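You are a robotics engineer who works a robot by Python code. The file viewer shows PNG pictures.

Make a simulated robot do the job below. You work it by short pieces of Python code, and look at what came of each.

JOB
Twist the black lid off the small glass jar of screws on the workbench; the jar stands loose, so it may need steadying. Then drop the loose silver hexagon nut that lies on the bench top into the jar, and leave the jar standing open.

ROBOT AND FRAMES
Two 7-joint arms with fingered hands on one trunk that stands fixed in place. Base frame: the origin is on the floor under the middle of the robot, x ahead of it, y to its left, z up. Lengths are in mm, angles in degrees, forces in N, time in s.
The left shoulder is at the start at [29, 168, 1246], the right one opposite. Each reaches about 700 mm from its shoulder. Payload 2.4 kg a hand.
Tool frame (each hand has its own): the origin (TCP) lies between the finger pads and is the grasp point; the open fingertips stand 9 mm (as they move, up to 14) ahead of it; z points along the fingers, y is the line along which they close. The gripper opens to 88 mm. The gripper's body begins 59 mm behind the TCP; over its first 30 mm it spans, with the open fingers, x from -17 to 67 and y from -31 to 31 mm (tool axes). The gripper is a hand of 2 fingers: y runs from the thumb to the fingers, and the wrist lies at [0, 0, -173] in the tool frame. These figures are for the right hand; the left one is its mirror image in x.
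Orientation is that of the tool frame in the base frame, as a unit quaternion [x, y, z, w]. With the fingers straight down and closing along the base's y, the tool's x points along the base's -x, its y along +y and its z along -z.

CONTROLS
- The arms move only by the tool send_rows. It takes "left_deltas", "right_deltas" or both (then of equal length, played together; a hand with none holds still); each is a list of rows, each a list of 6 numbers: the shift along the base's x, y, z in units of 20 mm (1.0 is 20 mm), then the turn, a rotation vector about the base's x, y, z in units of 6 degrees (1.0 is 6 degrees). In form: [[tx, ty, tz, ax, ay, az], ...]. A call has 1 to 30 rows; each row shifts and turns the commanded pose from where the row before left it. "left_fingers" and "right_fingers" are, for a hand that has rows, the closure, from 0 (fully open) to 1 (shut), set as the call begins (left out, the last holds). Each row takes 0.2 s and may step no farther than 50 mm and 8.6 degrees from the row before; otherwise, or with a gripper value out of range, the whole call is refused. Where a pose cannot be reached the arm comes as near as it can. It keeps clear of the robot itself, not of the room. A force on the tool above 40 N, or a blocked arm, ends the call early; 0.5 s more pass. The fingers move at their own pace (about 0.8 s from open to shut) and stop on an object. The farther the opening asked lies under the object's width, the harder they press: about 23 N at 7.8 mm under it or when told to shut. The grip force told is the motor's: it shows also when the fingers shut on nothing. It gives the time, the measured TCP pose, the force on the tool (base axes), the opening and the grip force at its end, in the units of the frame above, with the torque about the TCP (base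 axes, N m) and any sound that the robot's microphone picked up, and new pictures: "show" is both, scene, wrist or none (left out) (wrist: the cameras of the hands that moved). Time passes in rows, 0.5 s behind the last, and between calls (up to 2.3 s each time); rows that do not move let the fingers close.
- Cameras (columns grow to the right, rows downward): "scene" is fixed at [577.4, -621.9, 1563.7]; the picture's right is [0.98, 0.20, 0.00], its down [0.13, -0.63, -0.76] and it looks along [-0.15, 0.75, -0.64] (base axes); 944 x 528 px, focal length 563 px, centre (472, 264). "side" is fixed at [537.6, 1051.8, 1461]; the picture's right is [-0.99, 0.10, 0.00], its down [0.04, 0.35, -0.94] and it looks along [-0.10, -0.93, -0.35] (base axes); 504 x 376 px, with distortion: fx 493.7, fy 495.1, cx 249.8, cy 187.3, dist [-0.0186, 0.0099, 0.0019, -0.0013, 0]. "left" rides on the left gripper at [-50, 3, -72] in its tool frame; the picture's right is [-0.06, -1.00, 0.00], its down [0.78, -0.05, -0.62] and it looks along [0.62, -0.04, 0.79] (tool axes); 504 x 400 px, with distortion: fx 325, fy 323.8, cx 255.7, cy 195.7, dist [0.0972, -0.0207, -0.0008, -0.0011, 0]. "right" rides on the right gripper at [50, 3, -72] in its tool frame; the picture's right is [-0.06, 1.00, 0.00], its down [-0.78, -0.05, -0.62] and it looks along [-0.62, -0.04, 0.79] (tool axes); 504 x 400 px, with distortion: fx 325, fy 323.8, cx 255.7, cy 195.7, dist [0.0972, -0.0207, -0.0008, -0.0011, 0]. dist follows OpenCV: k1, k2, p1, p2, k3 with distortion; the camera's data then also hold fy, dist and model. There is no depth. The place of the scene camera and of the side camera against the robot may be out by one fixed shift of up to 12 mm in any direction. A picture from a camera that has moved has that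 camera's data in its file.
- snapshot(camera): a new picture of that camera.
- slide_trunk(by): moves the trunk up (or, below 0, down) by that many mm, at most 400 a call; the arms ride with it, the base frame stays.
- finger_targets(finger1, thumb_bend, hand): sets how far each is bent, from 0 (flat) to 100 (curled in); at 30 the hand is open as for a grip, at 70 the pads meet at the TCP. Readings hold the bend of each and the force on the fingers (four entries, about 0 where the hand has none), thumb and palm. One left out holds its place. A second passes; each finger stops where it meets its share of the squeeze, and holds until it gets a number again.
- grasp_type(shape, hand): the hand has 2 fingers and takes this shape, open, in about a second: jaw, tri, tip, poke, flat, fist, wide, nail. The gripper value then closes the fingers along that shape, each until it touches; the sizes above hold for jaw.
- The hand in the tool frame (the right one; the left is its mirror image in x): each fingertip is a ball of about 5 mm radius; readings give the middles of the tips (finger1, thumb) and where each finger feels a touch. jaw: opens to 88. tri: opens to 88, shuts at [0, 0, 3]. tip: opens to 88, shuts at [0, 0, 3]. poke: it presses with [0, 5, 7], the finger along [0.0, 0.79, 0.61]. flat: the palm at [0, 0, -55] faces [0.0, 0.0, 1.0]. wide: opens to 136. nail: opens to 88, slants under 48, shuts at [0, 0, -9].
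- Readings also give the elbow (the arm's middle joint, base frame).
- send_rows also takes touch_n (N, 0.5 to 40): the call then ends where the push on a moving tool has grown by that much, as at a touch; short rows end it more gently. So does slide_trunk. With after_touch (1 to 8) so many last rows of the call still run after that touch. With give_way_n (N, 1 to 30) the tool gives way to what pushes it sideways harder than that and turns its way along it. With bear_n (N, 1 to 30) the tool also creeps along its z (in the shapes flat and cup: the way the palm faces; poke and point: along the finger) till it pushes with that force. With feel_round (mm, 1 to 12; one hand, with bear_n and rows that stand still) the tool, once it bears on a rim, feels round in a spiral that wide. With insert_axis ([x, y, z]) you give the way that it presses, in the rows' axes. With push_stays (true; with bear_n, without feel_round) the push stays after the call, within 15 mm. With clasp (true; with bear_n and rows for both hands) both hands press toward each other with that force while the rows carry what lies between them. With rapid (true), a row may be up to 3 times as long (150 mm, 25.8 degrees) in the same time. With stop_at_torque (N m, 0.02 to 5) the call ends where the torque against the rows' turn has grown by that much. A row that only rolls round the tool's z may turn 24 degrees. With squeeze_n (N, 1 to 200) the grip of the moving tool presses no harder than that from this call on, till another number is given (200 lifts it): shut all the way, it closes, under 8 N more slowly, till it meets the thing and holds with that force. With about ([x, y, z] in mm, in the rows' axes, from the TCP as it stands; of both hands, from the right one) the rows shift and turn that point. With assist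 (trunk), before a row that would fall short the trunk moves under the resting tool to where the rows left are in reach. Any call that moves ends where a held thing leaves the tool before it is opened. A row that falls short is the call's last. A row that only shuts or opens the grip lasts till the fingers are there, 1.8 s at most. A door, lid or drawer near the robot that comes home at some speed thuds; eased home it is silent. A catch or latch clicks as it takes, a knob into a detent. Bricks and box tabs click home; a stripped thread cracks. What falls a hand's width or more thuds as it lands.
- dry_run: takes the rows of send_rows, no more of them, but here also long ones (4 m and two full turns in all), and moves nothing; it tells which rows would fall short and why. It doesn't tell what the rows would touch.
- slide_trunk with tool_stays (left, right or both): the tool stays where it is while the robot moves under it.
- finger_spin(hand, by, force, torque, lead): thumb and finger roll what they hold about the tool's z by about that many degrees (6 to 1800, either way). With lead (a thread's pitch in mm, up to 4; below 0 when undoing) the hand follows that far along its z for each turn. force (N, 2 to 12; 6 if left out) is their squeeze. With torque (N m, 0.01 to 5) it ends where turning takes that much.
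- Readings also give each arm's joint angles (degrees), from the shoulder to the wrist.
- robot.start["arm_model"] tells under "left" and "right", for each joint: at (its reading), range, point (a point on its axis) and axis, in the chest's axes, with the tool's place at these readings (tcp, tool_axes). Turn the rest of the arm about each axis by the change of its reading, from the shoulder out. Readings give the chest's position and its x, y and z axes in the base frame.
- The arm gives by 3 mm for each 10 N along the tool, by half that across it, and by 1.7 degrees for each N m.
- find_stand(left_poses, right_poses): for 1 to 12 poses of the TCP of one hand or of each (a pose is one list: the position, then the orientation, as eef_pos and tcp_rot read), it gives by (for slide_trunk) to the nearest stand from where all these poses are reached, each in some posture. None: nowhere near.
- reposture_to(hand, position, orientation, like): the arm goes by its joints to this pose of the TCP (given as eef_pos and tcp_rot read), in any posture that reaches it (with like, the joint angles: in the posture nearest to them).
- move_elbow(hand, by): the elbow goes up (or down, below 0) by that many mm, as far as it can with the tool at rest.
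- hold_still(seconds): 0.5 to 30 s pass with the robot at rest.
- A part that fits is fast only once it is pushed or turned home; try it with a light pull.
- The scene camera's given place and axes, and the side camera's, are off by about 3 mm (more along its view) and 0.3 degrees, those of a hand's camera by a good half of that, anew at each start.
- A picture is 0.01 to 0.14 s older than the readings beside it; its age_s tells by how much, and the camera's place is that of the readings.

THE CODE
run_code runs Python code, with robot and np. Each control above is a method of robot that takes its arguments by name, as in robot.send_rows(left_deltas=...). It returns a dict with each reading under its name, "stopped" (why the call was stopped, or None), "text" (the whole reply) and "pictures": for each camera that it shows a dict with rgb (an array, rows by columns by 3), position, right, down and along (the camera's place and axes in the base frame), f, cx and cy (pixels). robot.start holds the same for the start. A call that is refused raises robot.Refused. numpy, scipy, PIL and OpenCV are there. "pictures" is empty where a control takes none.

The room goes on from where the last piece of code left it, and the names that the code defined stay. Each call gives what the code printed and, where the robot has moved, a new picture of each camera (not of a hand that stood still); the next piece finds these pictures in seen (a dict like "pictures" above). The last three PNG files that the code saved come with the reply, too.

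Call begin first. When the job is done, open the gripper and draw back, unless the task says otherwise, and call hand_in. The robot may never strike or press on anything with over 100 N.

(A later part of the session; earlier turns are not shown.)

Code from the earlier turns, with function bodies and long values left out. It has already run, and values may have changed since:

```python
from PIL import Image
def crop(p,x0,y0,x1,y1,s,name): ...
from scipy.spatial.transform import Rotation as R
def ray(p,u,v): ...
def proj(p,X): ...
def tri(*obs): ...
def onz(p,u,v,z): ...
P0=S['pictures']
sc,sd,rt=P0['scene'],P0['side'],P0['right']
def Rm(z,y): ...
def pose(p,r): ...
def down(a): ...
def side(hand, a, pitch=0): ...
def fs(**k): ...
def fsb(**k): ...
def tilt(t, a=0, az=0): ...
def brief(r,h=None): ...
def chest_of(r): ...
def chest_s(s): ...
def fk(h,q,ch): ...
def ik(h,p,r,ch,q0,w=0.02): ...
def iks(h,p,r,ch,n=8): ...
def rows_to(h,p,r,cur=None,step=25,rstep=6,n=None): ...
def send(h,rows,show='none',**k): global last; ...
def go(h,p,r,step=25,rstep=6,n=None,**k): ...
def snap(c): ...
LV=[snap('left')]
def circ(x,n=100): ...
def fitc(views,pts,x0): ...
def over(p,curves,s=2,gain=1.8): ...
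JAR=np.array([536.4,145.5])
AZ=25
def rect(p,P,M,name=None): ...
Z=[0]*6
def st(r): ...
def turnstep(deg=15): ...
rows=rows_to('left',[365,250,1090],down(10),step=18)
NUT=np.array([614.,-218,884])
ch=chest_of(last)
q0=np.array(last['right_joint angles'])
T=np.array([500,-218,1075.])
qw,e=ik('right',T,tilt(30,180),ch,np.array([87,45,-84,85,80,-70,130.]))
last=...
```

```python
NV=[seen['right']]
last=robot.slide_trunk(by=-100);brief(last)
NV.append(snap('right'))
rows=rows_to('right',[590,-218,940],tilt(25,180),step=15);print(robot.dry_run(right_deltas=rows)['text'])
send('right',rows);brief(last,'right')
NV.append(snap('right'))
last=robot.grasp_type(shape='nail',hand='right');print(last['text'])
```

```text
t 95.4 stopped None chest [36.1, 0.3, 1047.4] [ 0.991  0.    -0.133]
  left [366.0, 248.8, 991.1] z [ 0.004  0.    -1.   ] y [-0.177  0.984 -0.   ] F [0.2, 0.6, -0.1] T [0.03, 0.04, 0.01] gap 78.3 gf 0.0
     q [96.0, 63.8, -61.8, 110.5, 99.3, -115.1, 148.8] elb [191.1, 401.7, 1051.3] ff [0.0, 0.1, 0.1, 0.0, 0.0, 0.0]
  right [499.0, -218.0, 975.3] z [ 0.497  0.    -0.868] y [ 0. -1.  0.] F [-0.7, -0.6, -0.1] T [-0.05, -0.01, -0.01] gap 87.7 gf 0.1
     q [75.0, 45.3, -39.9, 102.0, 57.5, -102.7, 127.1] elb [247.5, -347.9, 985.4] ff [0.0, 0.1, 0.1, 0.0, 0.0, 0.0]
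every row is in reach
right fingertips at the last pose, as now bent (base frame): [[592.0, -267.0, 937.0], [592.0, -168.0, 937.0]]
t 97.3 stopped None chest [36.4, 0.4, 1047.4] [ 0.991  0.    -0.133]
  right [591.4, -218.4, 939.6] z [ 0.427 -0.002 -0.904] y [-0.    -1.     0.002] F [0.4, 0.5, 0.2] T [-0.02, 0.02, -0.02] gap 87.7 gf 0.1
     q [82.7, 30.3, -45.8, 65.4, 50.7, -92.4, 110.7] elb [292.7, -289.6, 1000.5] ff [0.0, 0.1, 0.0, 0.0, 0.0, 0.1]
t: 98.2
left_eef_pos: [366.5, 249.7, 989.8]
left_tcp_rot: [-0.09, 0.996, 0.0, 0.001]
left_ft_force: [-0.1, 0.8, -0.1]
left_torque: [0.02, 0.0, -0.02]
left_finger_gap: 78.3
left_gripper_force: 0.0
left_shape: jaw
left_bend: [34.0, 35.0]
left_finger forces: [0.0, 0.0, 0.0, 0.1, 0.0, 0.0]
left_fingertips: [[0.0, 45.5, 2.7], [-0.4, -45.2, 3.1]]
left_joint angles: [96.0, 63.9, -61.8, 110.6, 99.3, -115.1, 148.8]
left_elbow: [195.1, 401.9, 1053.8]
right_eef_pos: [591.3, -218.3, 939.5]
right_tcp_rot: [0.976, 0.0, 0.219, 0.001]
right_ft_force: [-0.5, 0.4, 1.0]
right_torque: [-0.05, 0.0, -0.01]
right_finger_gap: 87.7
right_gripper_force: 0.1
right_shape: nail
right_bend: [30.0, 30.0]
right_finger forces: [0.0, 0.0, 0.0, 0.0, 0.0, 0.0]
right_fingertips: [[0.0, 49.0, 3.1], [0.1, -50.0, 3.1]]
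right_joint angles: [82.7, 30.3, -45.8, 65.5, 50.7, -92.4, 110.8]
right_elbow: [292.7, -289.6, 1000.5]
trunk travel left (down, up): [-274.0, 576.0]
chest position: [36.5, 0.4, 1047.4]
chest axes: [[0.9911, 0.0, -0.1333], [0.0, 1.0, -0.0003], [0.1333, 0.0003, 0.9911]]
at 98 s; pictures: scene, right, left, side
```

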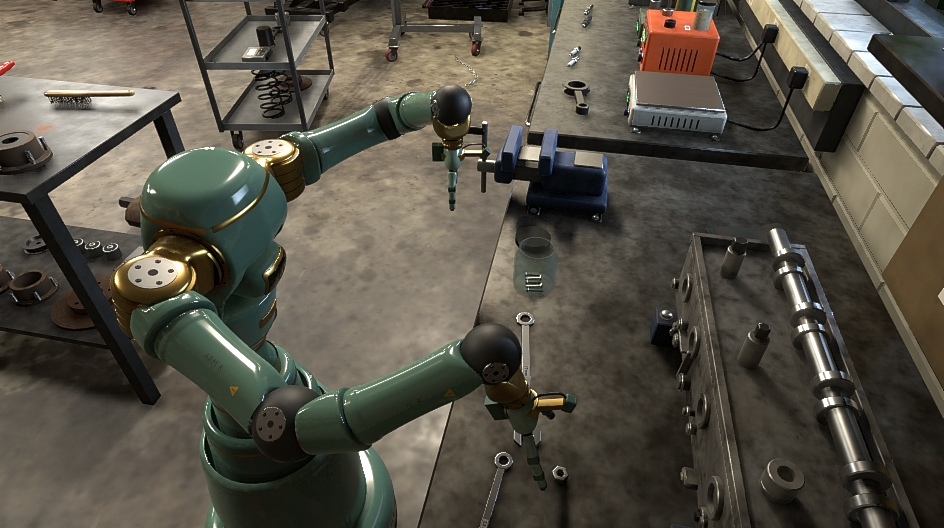

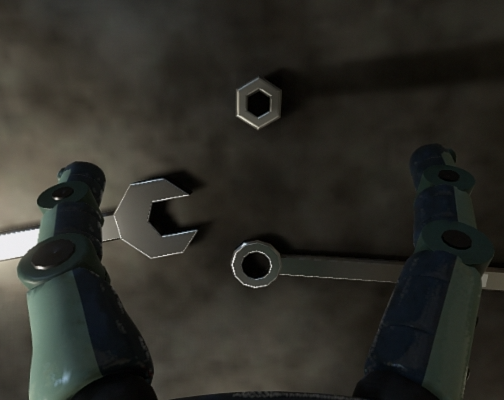

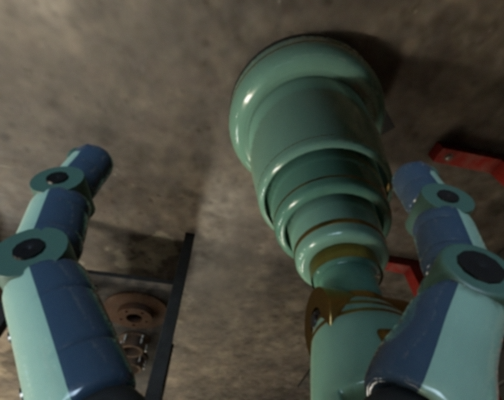

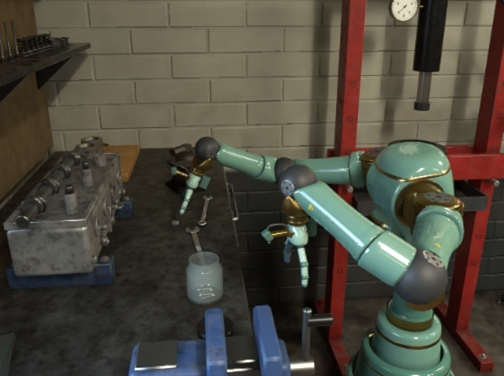

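```python
p=seen['right']
crop(p,219,63,299,143,10,'n1.png')
print(tri((NV[0],257,8),(NV[2],259,102),(rt,550/3,100+357/3),(LV[3],228,356)))
for u,v in [(259,77),(281,91),(281,116),(258,128),(237,115),(237,89),(259,103)]: print(onz(p,u,v,887))
for c in [0.6,0.7,0.82]:
    send('right',[Z]*3,right_fingers=c);print(c,last['right_finger_gap'],last['right_fingertips'])
    if c==0.7: pa=snap('right')
send('right',[Z]*3,right_fingers=0.66);print(last['right_finger_gap'],last['right_fingertips'])
```

```text
(array([ 614.6, -218.8,  885.6]), [0.4, 0.2, 0.8, 0.8])
[ 624.3 -219.2  887. ]
[ 618.5 -227.9  887. ]
[ 608.6 -227.5  887. ]
[ 604.3 -217.7  887. ]
[ 610.1 -209.2  887. ]
[ 620.3 -210.   887. ]
[ 614.3 -218.6  887. ]
0.6 34.9 [[0.5, 22.8, -8.3], [0.2, -23.0, -9.1]]
0.7 24.8 [[-0.1, 18.4, -8.9], [0.4, -19.1, -9.0]]
0.82 15.3 [[0.2, 13.2, -9.4], [0.2, -13.9, -9.2]]
28.3 [[0.6, 20.1, -8.2], [0.5, -21.3, -8.2]]
at 104 s; pictures: scene, right, side, n1.png
```

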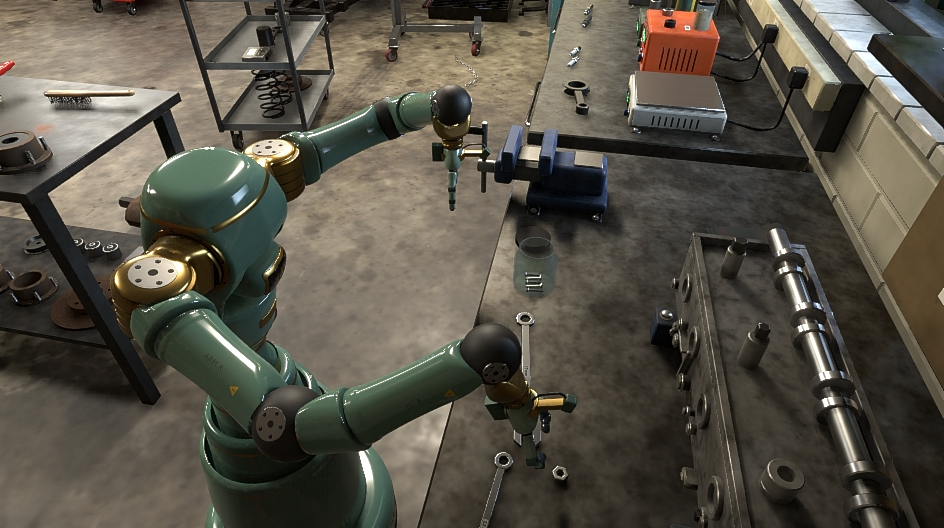

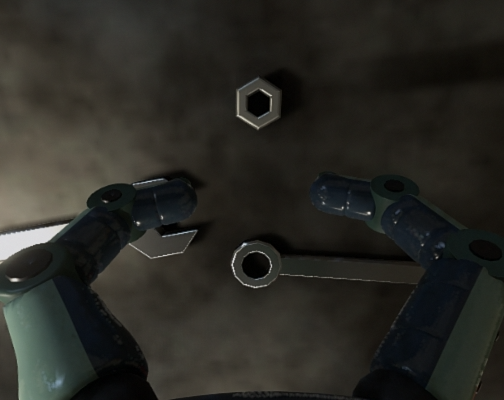

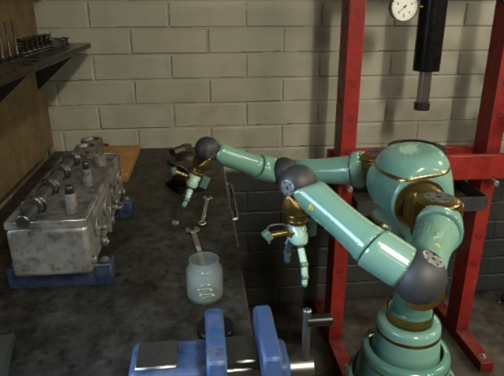

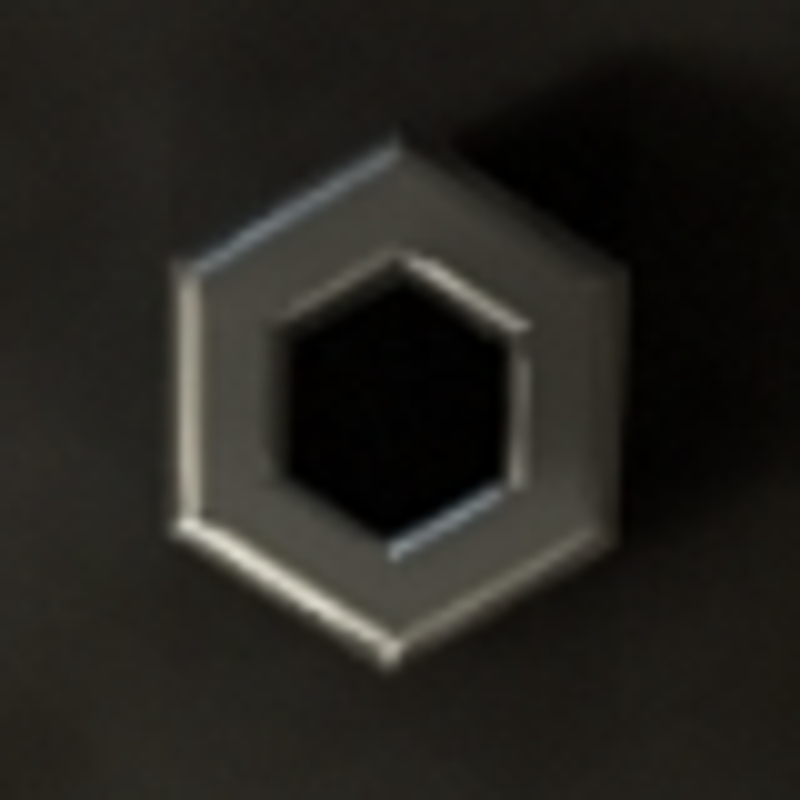

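```python
RN=tilt(24,180,-4);zt=RN.as_matrix()[:,2]
N=np.array([614.4,-218.6])
send('right',[Z]*3,right_fingers=0.62)
tp=np.r_[N,902]+8.7*zt
rows=rows_to('right',tp,RN,step=8);print(robot.dry_run(right_deltas=rows+[[0,0,-0.5,0,0,0]]*2)['text'])
send('right',rows,touch_n=4);brief(last,'right')
def tips(r,h='right'):
    M=R.from_quat(r[h+'_tcp_rot']).as_matrix();return (np.array(r[h+'_eef_pos'])+np.array(r[h+'_fingertips'])@M.T).round(1)
print(tips(last))
p=snap('right');tt=tips(last)
Image.fromarray(over(p,[tt,np.c_[tt[:,:2],[884,884]],circ([*N,887,10.3],24)],s=3)[200:900,300:1250]).save('n2.png')
```

```text
every row is in reach
right fingertips at the last pose, as now bent (base frame): [[613.0, -240.0, 882.0], [616.0, -196.0, 882.0]]
t 108.0 stopped None chest [36.5, 0.5, 1047.4] [ 0.991  0.    -0.133]
  right [618.3, -219.2, 894.2] z [ 0.401 -0.028 -0.916] y [-0.069 -0.998 -0.   ] F [0.2, 0.1, -0.5] T [-0.04, 0.02, 0.0] gap 31.6 gf 0.1
     q [82.5, 23.8, -47.3, 49.9, 46.9, -84.3, 108.6] elb [304.0, -257.9, 996.4] ff [0.0, 0.0, 0.0, 0.1, 0.0, 0.0]
[[ 613.5 -240.6  901.5]
 [ 617.  -195.8  901.6]]
at 108 s; pictures: scene, right, side, n2.png
```

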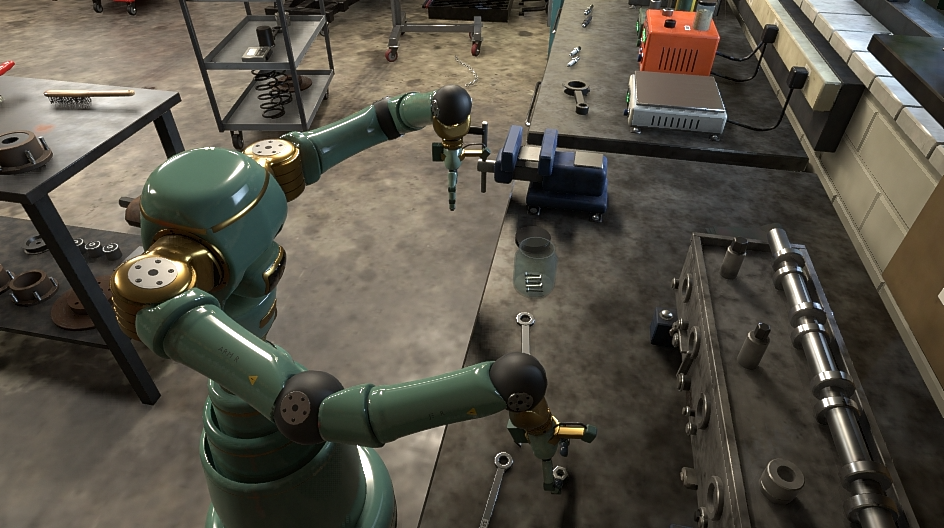

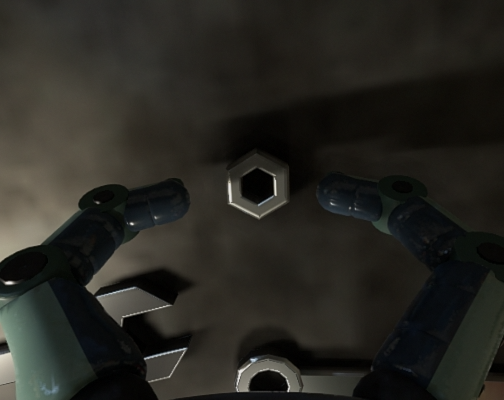

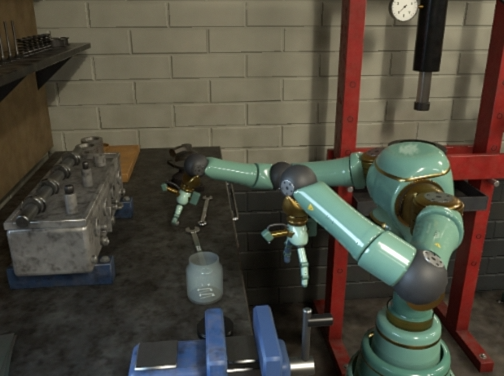

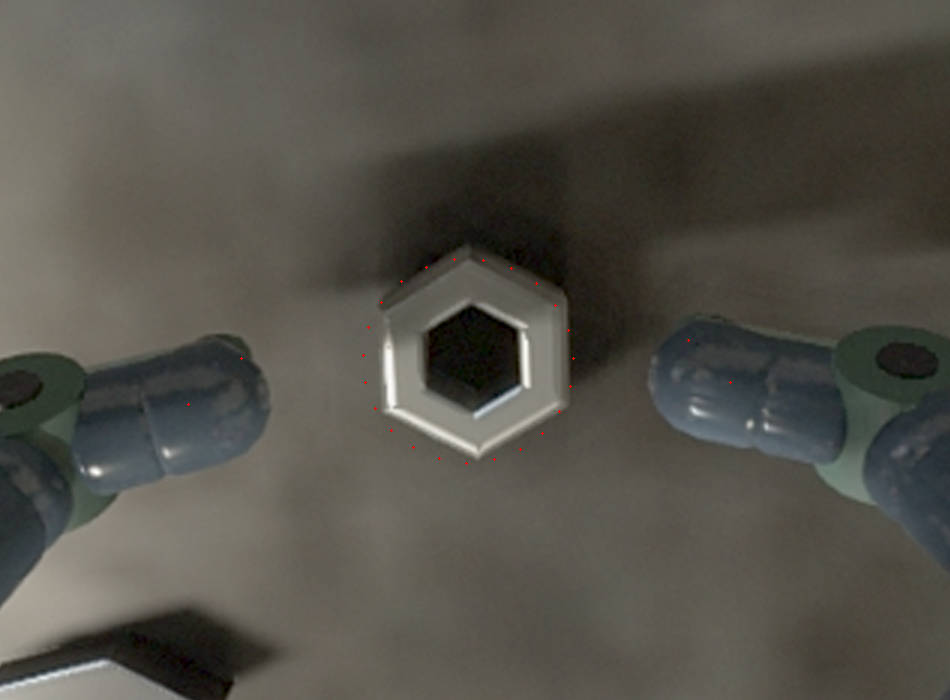

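```python
send('right',[[0,-0.005,-0.1,0,0,0]]*5+[[0,0,-0.04,0,0,0]]*16,touch_n=2.5);brief(last,'right');print(tips(last),last.get('right_touch'))
```

```text
STOP stopped in row 15 (right hand): the force on the tool changed by as much as was asked; the commanded pose now lies on the row's line, as far along as the tool got
t 111.6 stopped stopped in row 15 (right hand): the force on the tool changed by as much as was asked; the commanded pose now lies on the row's line, as far along as the tool got chest [36.5, 0.5, 1047.4] [ 0.991  0.    -0.133]
  right [617.1, -220.1, 878.3] z [ 0.401 -0.028 -0.916] y [-0.069 -0.998 -0.   ] F [-0.1, 0.4, -0.2] T [0.0, 0.02, 0.04] gap 32.3 gf 0.1
     q [80.4, 24.2, -47.1, 50.9, 46.4, -82.9, 109.0] elb [300.6, -259.6, 985.8] ff [0.4, 0.0, 0.0, 0.1, 0.0, 0.1]
[[ 612.3 -241.5  885.6]
 [ 614.9 -197.8  886.6]] [[-2.6, 19.6, -3.0], None]
at 112 s; pictures: scene, right, side
```

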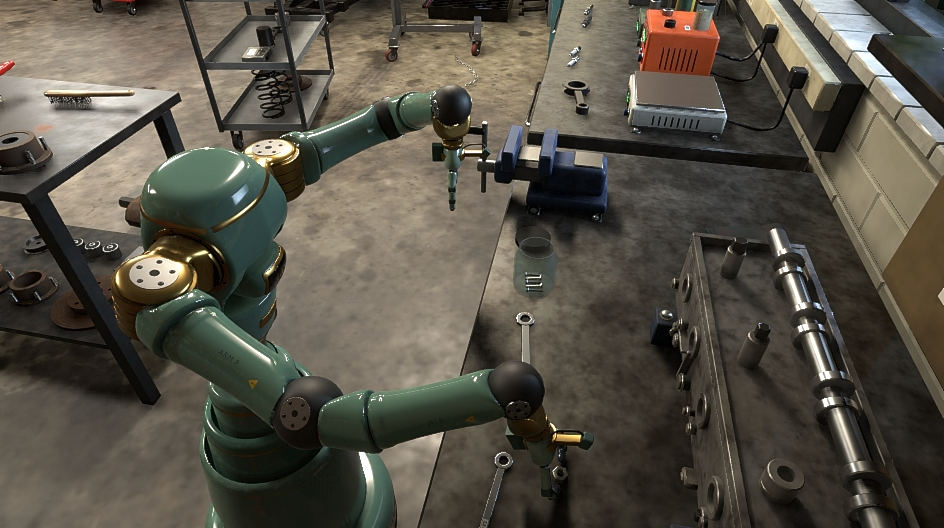

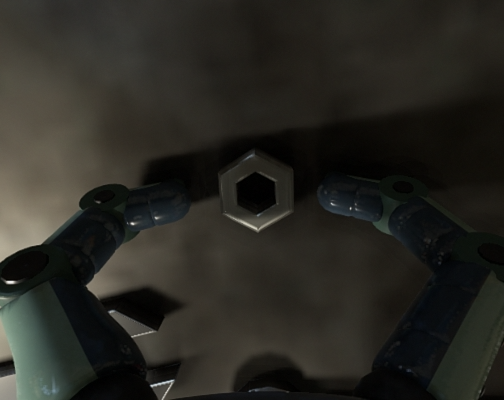

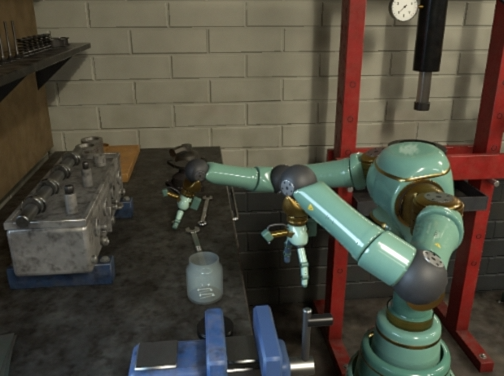

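```python
send('right',[[0.05,0.02,0,0,0,0],Z]);print(tips(last))
send('right',[Z]*3,bear_n=3,insert_axis=[0,0,-1]);brief(last,'right');print(tips(last))
send('right',[Z]*7,right_fingers=1.0,squeeze_n=6,bear_n=3,insert_axis=[0,0,-1]);brief(last,'right');print(tips(last),last.get('right_touch'))
```

```text
[[ 612.3 -239.1  885.3]
 [ 614.9 -195.4  886.3]]
t 113.1 stopped None chest [36.4, 0.6, 1047.4] [ 0.991  0.    -0.133]
  right [616.8, -219.3, 877.5] z [ 0.401 -0.028 -0.916] y [-0.069 -0.998 -0.   ] F [0.9, -0.6, 1.8] T [-0.02, -0.01, 0.0] gap 33.9 gf 0.1
     q [80.5, 23.8, -47.1, 50.4, 46.3, -82.7, 108.9] elb [302.6, -261.4, 987.0] ff [0.8, 0.0, 0.0, 0.0, 1.2, 0.0]
[[ 611.3 -241.   886. ]
 [ 614.6 -197.   885.8]]
t 114.9 stopped None chest [36.3, 0.6, 1047.4] [ 0.991 -0.    -0.133]
  right [618.8, -219.9, 878.4] z [ 0.401 -0.028 -0.916] y [-0.069 -0.998 -0.   ] F [-0.3, -0.5, 1.1] T [-0.01, 0.03, 0.02] gap 15.8 gf 3.2
     q [80.4, 23.8, -47.1, 50.3, 46.3, -82.6, 108.8] elb [302.6, -261.4, 987.0] ff [3.4, 0.0, 0.0, 0.1, 4.0, 0.0]
[[ 614.3 -231.6  886.5]
 [ 615.9 -204.7  888.1]] [[-0.2, 9.4, -8.7], [-0.8, -11.3, -8.3]]
at 115 s; pictures: scene, right, side
```

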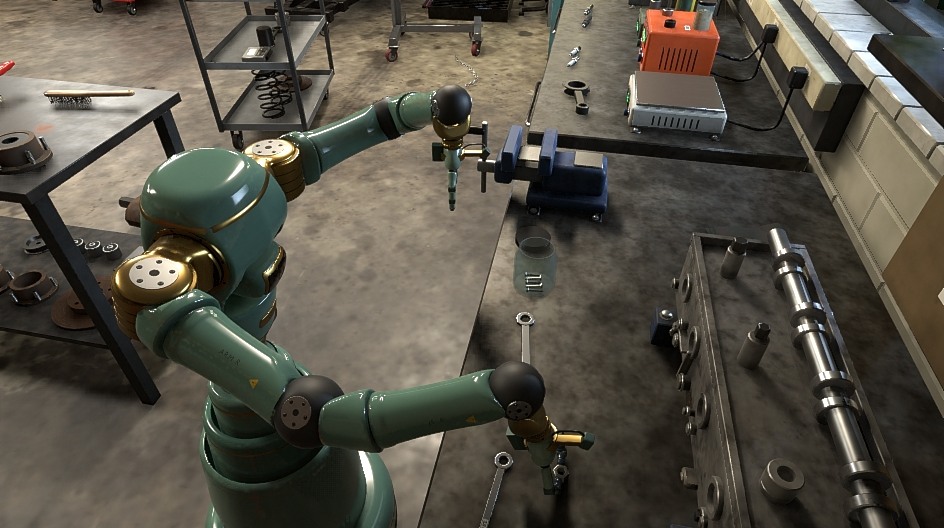

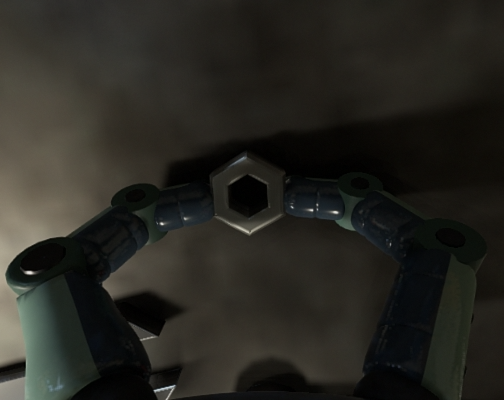

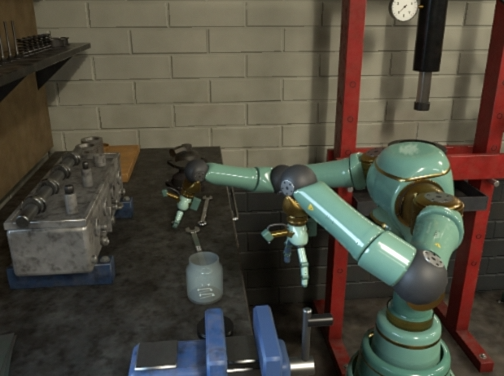

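```python
send('right',[Z]*4);brief(last,'right');print(tips(last),last.get('right_touch'))
send('right',[[0,0,0.15,0,0,0]]*4);brief(last,'right');print(tips(last),last.get('right_touch'))
last=robot.hold_still(seconds=1.0);brief(last,'right')
p=snap('scene');crop(p,510,410,610,510,8,'n3.png')
```

```text
t 115.8 stopped None chest [36.4, 0.6, 1047.4] [ 0.991 -0.    -0.133]
  right [618.8, -220.0, 878.4] z [ 0.401 -0.028 -0.916] y [-0.069 -0.998 -0.   ] F [-0.4, -0.3, 1.0] T [-0.01, -0.01, 0.03] gap 15.8 gf 3.1
     q [80.4, 23.8, -47.1, 50.2, 46.3, -82.6, 108.8] elb [302.6, -261.4, 987.0] ff [3.0, 0.1, 0.1, 0.0, 3.8, 0.1]
[[ 614.3 -231.7  886.5]
 [ 615.9 -204.8  888.1]] [[-0.2, 8.9, -8.6], [-1.0, -10.6, -7.6]]
t 116.9 stopped None chest [36.5, 0.5, 1047.4] [ 0.991  0.    -0.133]
  right [616.6, -219.2, 889.3] z [ 0.401 -0.028 -0.916] y [-0.069 -0.998 -0.   ] F [0.5, -0.5, -0.2] T [-0.01, 0.0, -0.02] gap 15.4 gf 3.5
     q [81.6, 23.8, -46.8, 50.4, 46.4, -84.0, 108.8] elb [303.8, -257.6, 995.1] ff [2.5, 0.0, 0.0, 0.0, 2.5, 0.0]
[[ 612.1 -230.9  897.4]
 [ 614.6 -204.3  897.4]] [[-0.1, 8.1, -8.3], [-0.4, -11.4, -9.4]]
t 117.9 stopped None chest [36.6, 0.5, 1047.4] [ 0.991  0.    -0.133]
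  right [616.6, -219.3, 889.2] z [ 0.401 -0.028 -0.916] y [-0.069 -0.998 -0.   ] F [-0.1, 0.0, -0.7] T [0.01, 0.02, 0.0] gap 15.4 gf 3.4
     q [81.6, 23.8, -46.8, 50.4, 46.4, -84.0, 108.8] elb [303.8, -257.6, 995.1] ff [2.4, 0.1, 0.0, 0.0, 2.4, 0.0]
at 118 s; pictures: scene, right, side, n3.png
```

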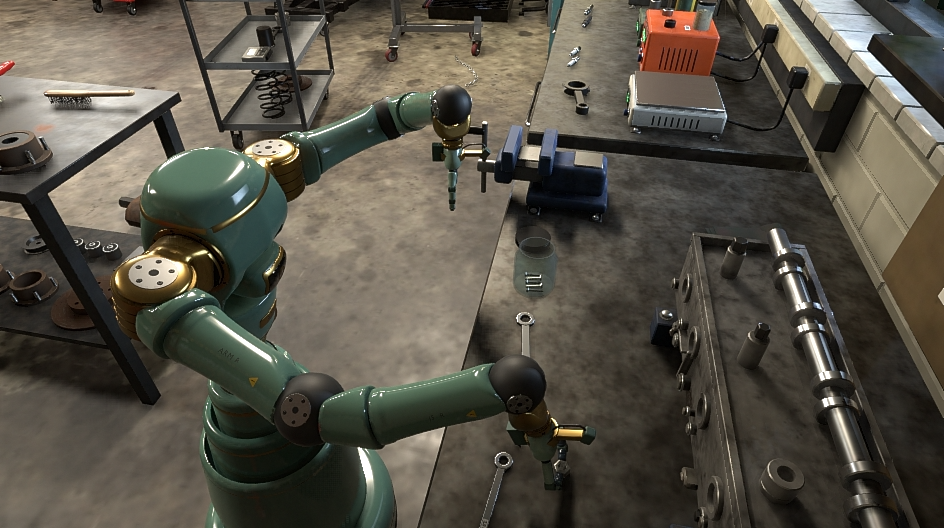

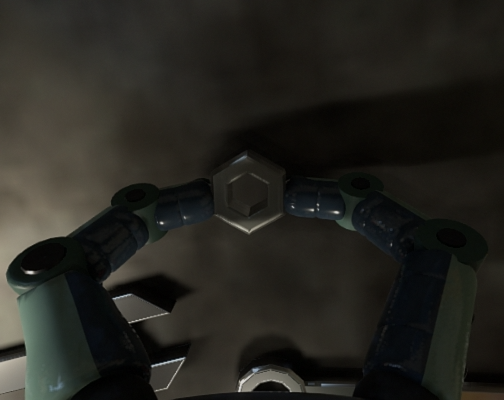

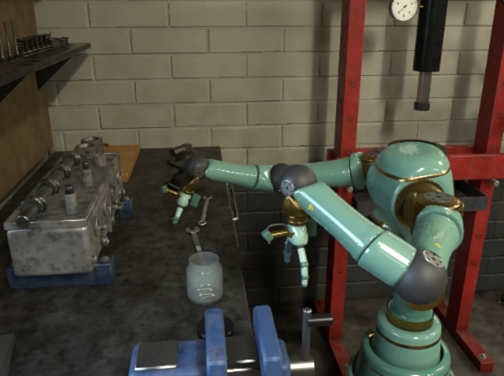

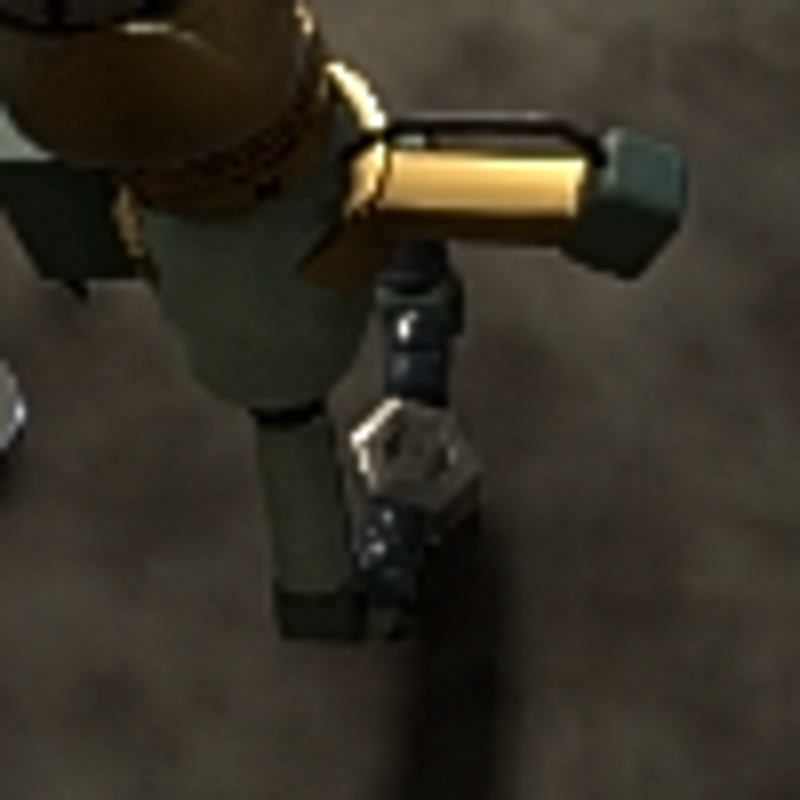

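```python
def chain(h,wps,step=12,rstep=3):
    cur={h+'_eef_pos':last[h+'_eef_pos'],h+'_tcp_rot':last[h+'_tcp_rot']};out=[]
    for p,r in wps:
        out.append(rows_to(h,p,r,cur=cur,step=step,rstep=rstep));cur={h+'_eef_pos':p,h+'_tcp_rot':r.as_quat()}
    return out
RJ=tilt(32,180,30);zj=RJ.as_matrix()[:,2]
wps=[([600,-210,925],tilt(25,180,0)),([565,0,935],tilt(30,180,18)),([550,30,1000],tilt(32,180,22)),(np.r_[JAR,1005]+9*zj,RJ),(np.r_[JAR,978]+9*zj,RJ)]
c=chain('right',wps,step=30,rstep=6);print(robot.dry_run(right_deltas=sum(c,[]))['text'])
c=chain('right',wps[:3])
for rows in c:
    send('right',rows)
    if last['stopped']: break
brief(last,'right')
```

```text
every row is in reach
right fingertips at the last pose, as now bent (base frame): [[543.0, 135.0, 977.0], [530.0, 159.0, 977.0]]
t 125.6 stopped None chest [36.7, -0.2, 1047.8] [ 0.991 -0.    -0.134]
  right [551.7, 31.1, 999.9] z [ 0.492  0.2   -0.847] y [ 0.373 -0.928 -0.003] F [0.5, 0.5, -0.1] T [-0.02, 0.02, -0.03] gap 14.9 gf 3.1
     q [88.6, 4.9, -49.9, 72.2, 48.3, -95.8, 118.9] elb [325.0, -168.4, 1022.2] ff [3.2, 0.1, 0.0, 0.0, 3.1, 0.1]
at 126 s; pictures: scene, right, side
```

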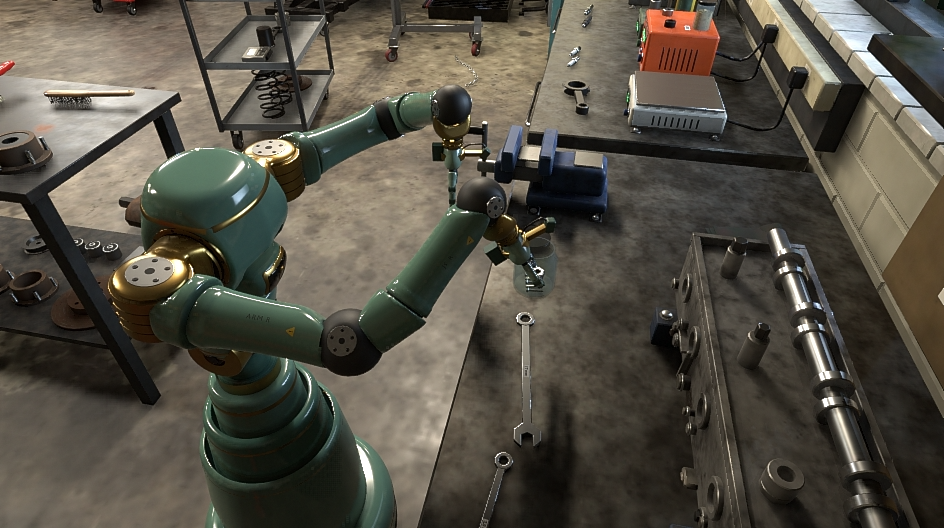

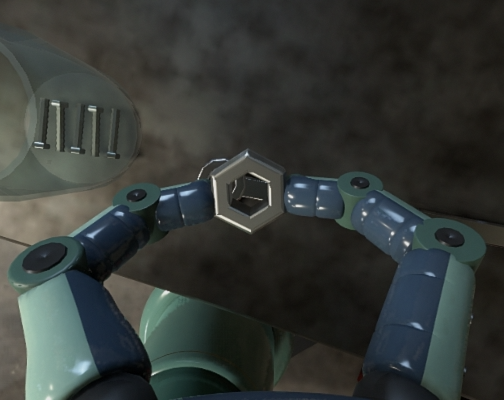

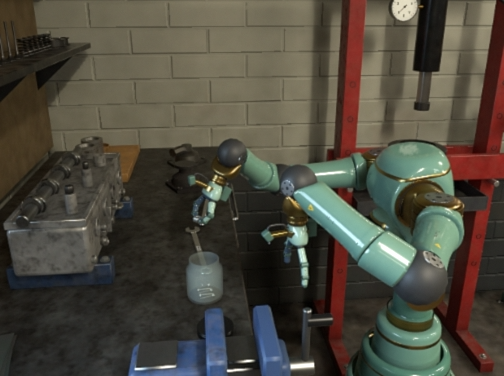

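```python
go('right',np.r_[JAR,1000]+9*zj,RJ,step=10,rstep=3);brief(last);print(tips(last))
p=snap('right');tt=tips(last).mean(0)
Image.fromarray(over(p,[circ([*JAR,967,31],60),circ([*JAR,882,34],60),np.array([[tt[0],tt[1],z] for z in range(885,1000,6)])],s=2)).save('j1.png')
```

```text
t 128.4 stopped None chest [35.8, 1.7, 1046.5] [ 0.991 -0.    -0.133]
  left [366.2, 250.7, 989.9] z [ 0.002  0.    -1.   ] y [-0.179  0.984 -0.   ] F [0.5, 0.4, 0.2] T [-0.01, 0.0, 0.01] gap 78.3 gf 0.0
     q [96.0, 63.7, -61.8, 110.5, 99.3, -115.2, 148.9] elb [195.0, 401.8, 1054.9] ff [0.0, 0.0, 0.1, 0.1, 0.0, 0.0]
  right [539.6, 146.6, 991.5] z [ 0.463  0.261 -0.847] y [ 0.502 -0.865  0.008] F [0.0, 0.3, -0.2] T [-0.01, -0.01, 0.03] gap 14.9 gf 3.1
     q [93.5, -14.7, -52.1, 50.2, 45.6, -86.8, 113.3] elb [311.2, -78.3, 1043.5] ff [2.9, 0.0, 0.0, 0.0, 3.0, 0.0]
[[541.3 134.5 998.7]
 [528.6 157.3 998.9]]
at 128 s; pictures: scene, right, side, j1.png
```

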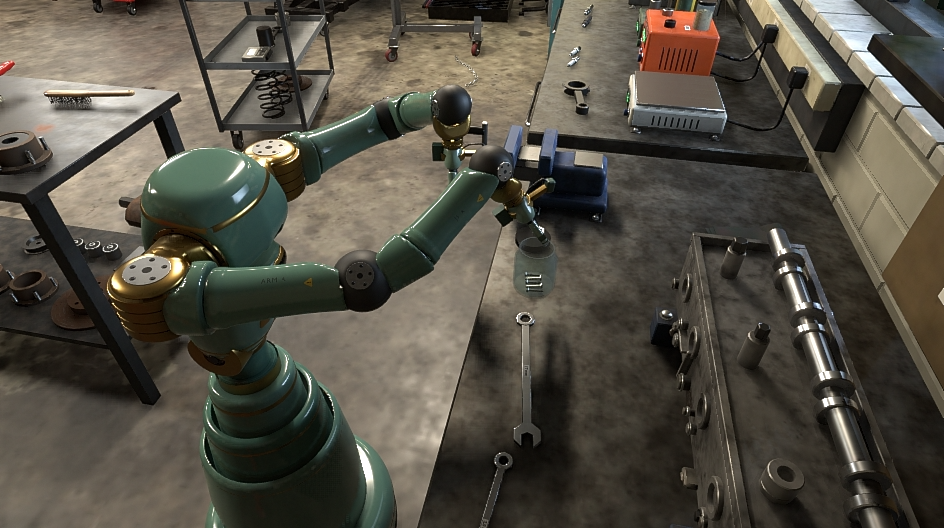

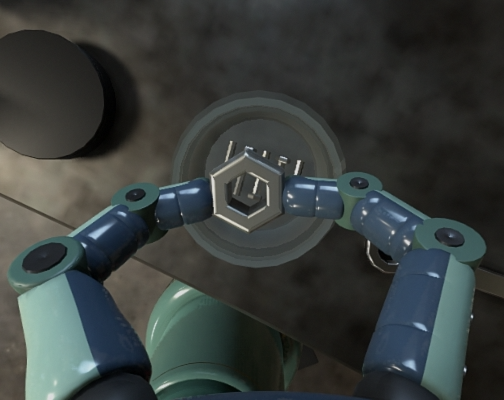

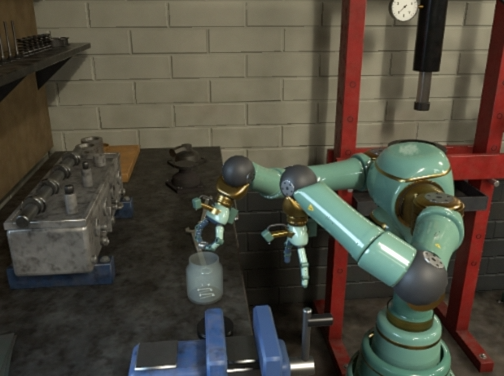

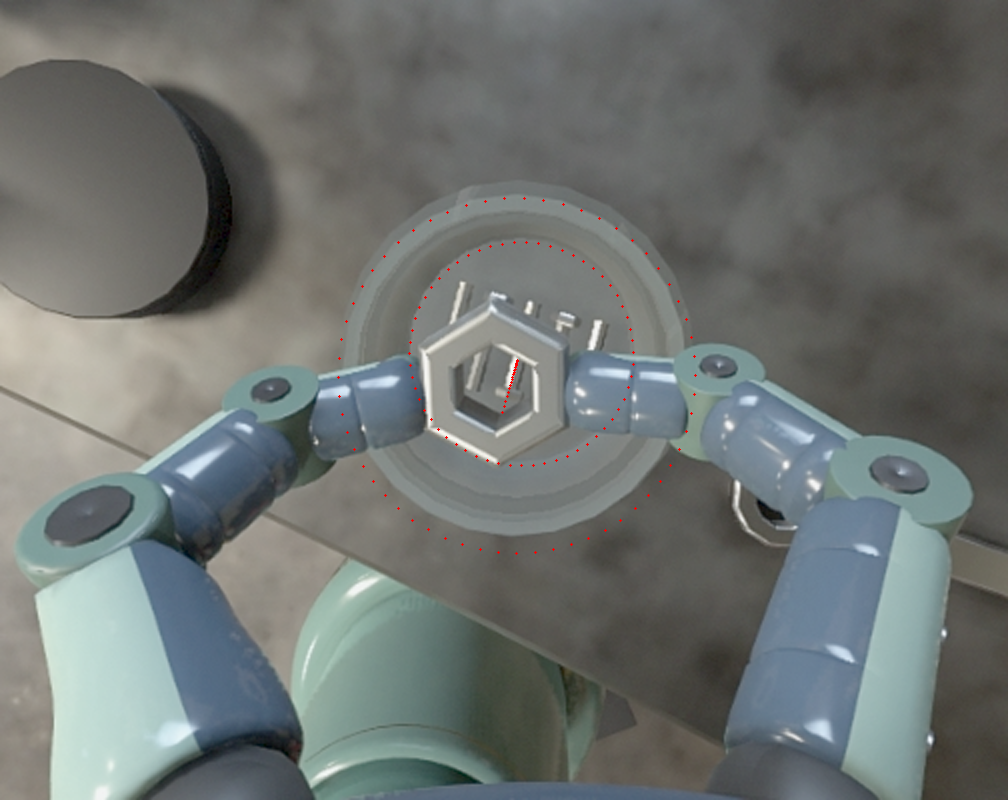

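```python
send('right',[[0.01,0,-0.1,0,0,0]]*10,touch_n=2);brief(last,'right');print(tips(last))
if not last['stopped'] and last['right_finger_gap']>12:
    send('right',[Z]*6,right_fingers=0.66);print(last['text'])
```

```text
t 130.9 stopped None chest [35.8, 1.6, 1046.5] [ 0.991 -0.    -0.133]
  right [543.3, 147.1, 970.7] z [ 0.463  0.261 -0.847] y [ 0.502 -0.865  0.008] F [-0.5, -0.2, -0.1] T [0.03, -0.02, -0.01] gap 14.5 gf 3.2
     q [90.8, -14.3, -53.0, 51.0, 44.4, -85.0, 113.5] elb [309.1, -81.2, 1029.6] ff [3.0, 0.1, 0.0, 0.0, 2.9, 0.0]
[[545.8 134.7 977.8]
 [531.8 157.1 978.2]]
t: 133.1
left_eef_pos: [366.2, 250.7, 989.9]
left_tcp_rot: [-0.09, 0.996, 0.0, 0.001]
left_ft_force: [-0.8, 0.0, 0.9]
left_mean force: [0.06, 0.03, -0.2]
left_torque: [0.03, 0.0, 0.0]
left_finger_gap: 78.3
left_gripper_force: 0.0
left_shape: jaw
left_bend: [34.0, 35.0]
left_finger forces: [0.1, 0.1, 0.0, 0.1, 0.0, 0.0]
left_fingertips: [[0.0, 45.5, 2.7], [-0.4, -45.2, 3.1]]
left_joint angles: [96.0, 63.7, -61.8, 110.5, 99.3, -115.2, 148.9]
left_elbow: [195.0, 401.8, 1054.9]
right_eef_pos: [543.3, 147.1, 970.9]
right_tcp_rot: [0.928, 0.251, 0.268, -0.068]
right_ft_force: [-0.3, -0.7, 0.2]
right_mean force: [-0.06, -0.02, 0.1]
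right_torque: [0.0, -0.01, -0.01]
right_finger_gap: 29.8
right_gripper_force: 0.1
right_shape: nail
right_bend: [60.0, 42.0]
right_finger forces: [0.0, 0.1, 0.1, 0.0, 0.1, 0.0]
right_fingertips: [[0.6, 20.3, -8.2], [-0.5, -20.7, -9.3]]
right_joint angles: [90.9, -14.3, -53.0, 51.0, 44.4, -85.1, 113.5]
right_elbow: [309.8, -77.8, 1030.5]
right joints allow a turn about the tool's z of: [70.0, -290.0]
trunk travel left (down, up): [-276.0, 574.0]
chest position: [35.8, 1.6, 1046.5]
chest axes: [[0.9911, -0.0002, -0.1334], [0.0, 1.0, -0.0015], [0.1334, 0.0014, 0.9911]]
at 133 s; pictures: scene, right, side
```

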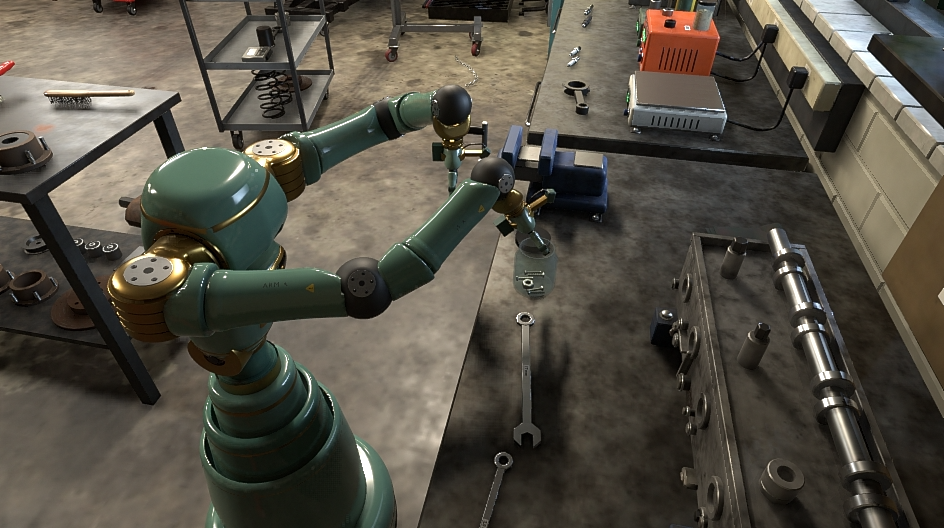

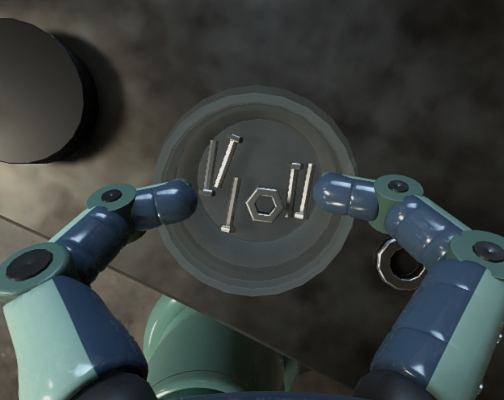

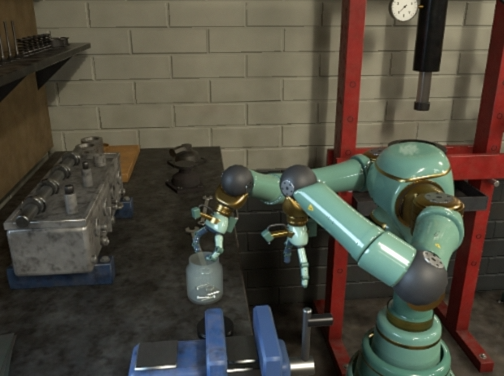

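```python
send('right',[[-0.1,-0.05,0.4,0,0,0]]*5)
pf=snap('right')
wps=[([480,-40,1040],tilt(32,180,15)),([430,-140,1040],tilt(30,180,5))]
c=chain('right',wps,step=18,rstep=4);print(robot.dry_run(right_deltas=sum(c,[]))['text'])
send('right',sum(c,[]),right_fingers=0.0);brief(last,'right')
send('left',[Z]*2,left_fingers=0.0)
last=robot.slide_trunk(by=120);brief(last)
p=snap('scene')
a=Image.fromarray(P0['scene']['rgb']).crop((460,190,640,528)).resize((540,1014),Image.BICUBIC)
b=Image.fromarray(p['rgb']).crop((460,190,640,528)).resize((540,1014),Image.BICUBIC)
Image.fromarray(np.hstack([np.array(a),np.array(b)])).save('final.png')
Image.fromarray(over(pf,[],s=2)).save('final2.png')
```

```text
every row is in reach
right fingertips at the last pose, as now bent (base frame): [[427.0, -159.0, 1046.0], [423.0, -118.0, 1047.0]]
t 139.3 stopped None chest [35.8, -0.2, 1047.5] [ 0.991 -0.    -0.132]
  right [429.7, -138.5, 1038.4] z [ 0.503  0.045 -0.863] y [ 0.085 -0.996 -0.002] F [-0.5, -0.7, -0.6] T [0.0, 0.0, -0.03] gap 87.3 gf 0.1
     q [100.3, 47.1, -60.5, 116.3, 78.2, -103.1, 148.8] elb [250.1, -350.4, 1070.1] ff [0.0, 0.0, 0.0, 0.0, 0.1, 0.0]
t 142.1 stopped None chest [19.8, -0.5, 1168.2] [ 0.998  0.    -0.068]
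  left [367.8, 250.1, 1109.8] z [ 0.  0. -1.] y [-0.179  0.984  0.   ] F [-0.1, 0.0, 0.4] T [0.0, -0.02, -0.02] gap 87.0 gf 0.1
     q [91.8, 61.4, -62.2, 106.4, 96.9, -115.2, 146.5] elb [189.8, 390.9, 1177.1] ff [0.1, 0.0, 0.0, 0.1, 0.1, 0.0]
  right [430.3, -138.4, 1158.5] z [ 0.502  0.049 -0.863] y [ 0.09  -0.996 -0.005] F [-1.1, 0.1, 0.3] T [-0.02, -0.03, -0.01] gap 87.3 gf 0.0
     q [82.8, 37.9, -42.6, 112.4, 66.8, -114.9, 141.4] elb [263.2, -320.0, 1146.2] ff [0.1, 0.0, 0.1, 0.0, 0.0, 0.0]
at 142 s; pictures: scene, right, left, side, final.png, final2.png
```

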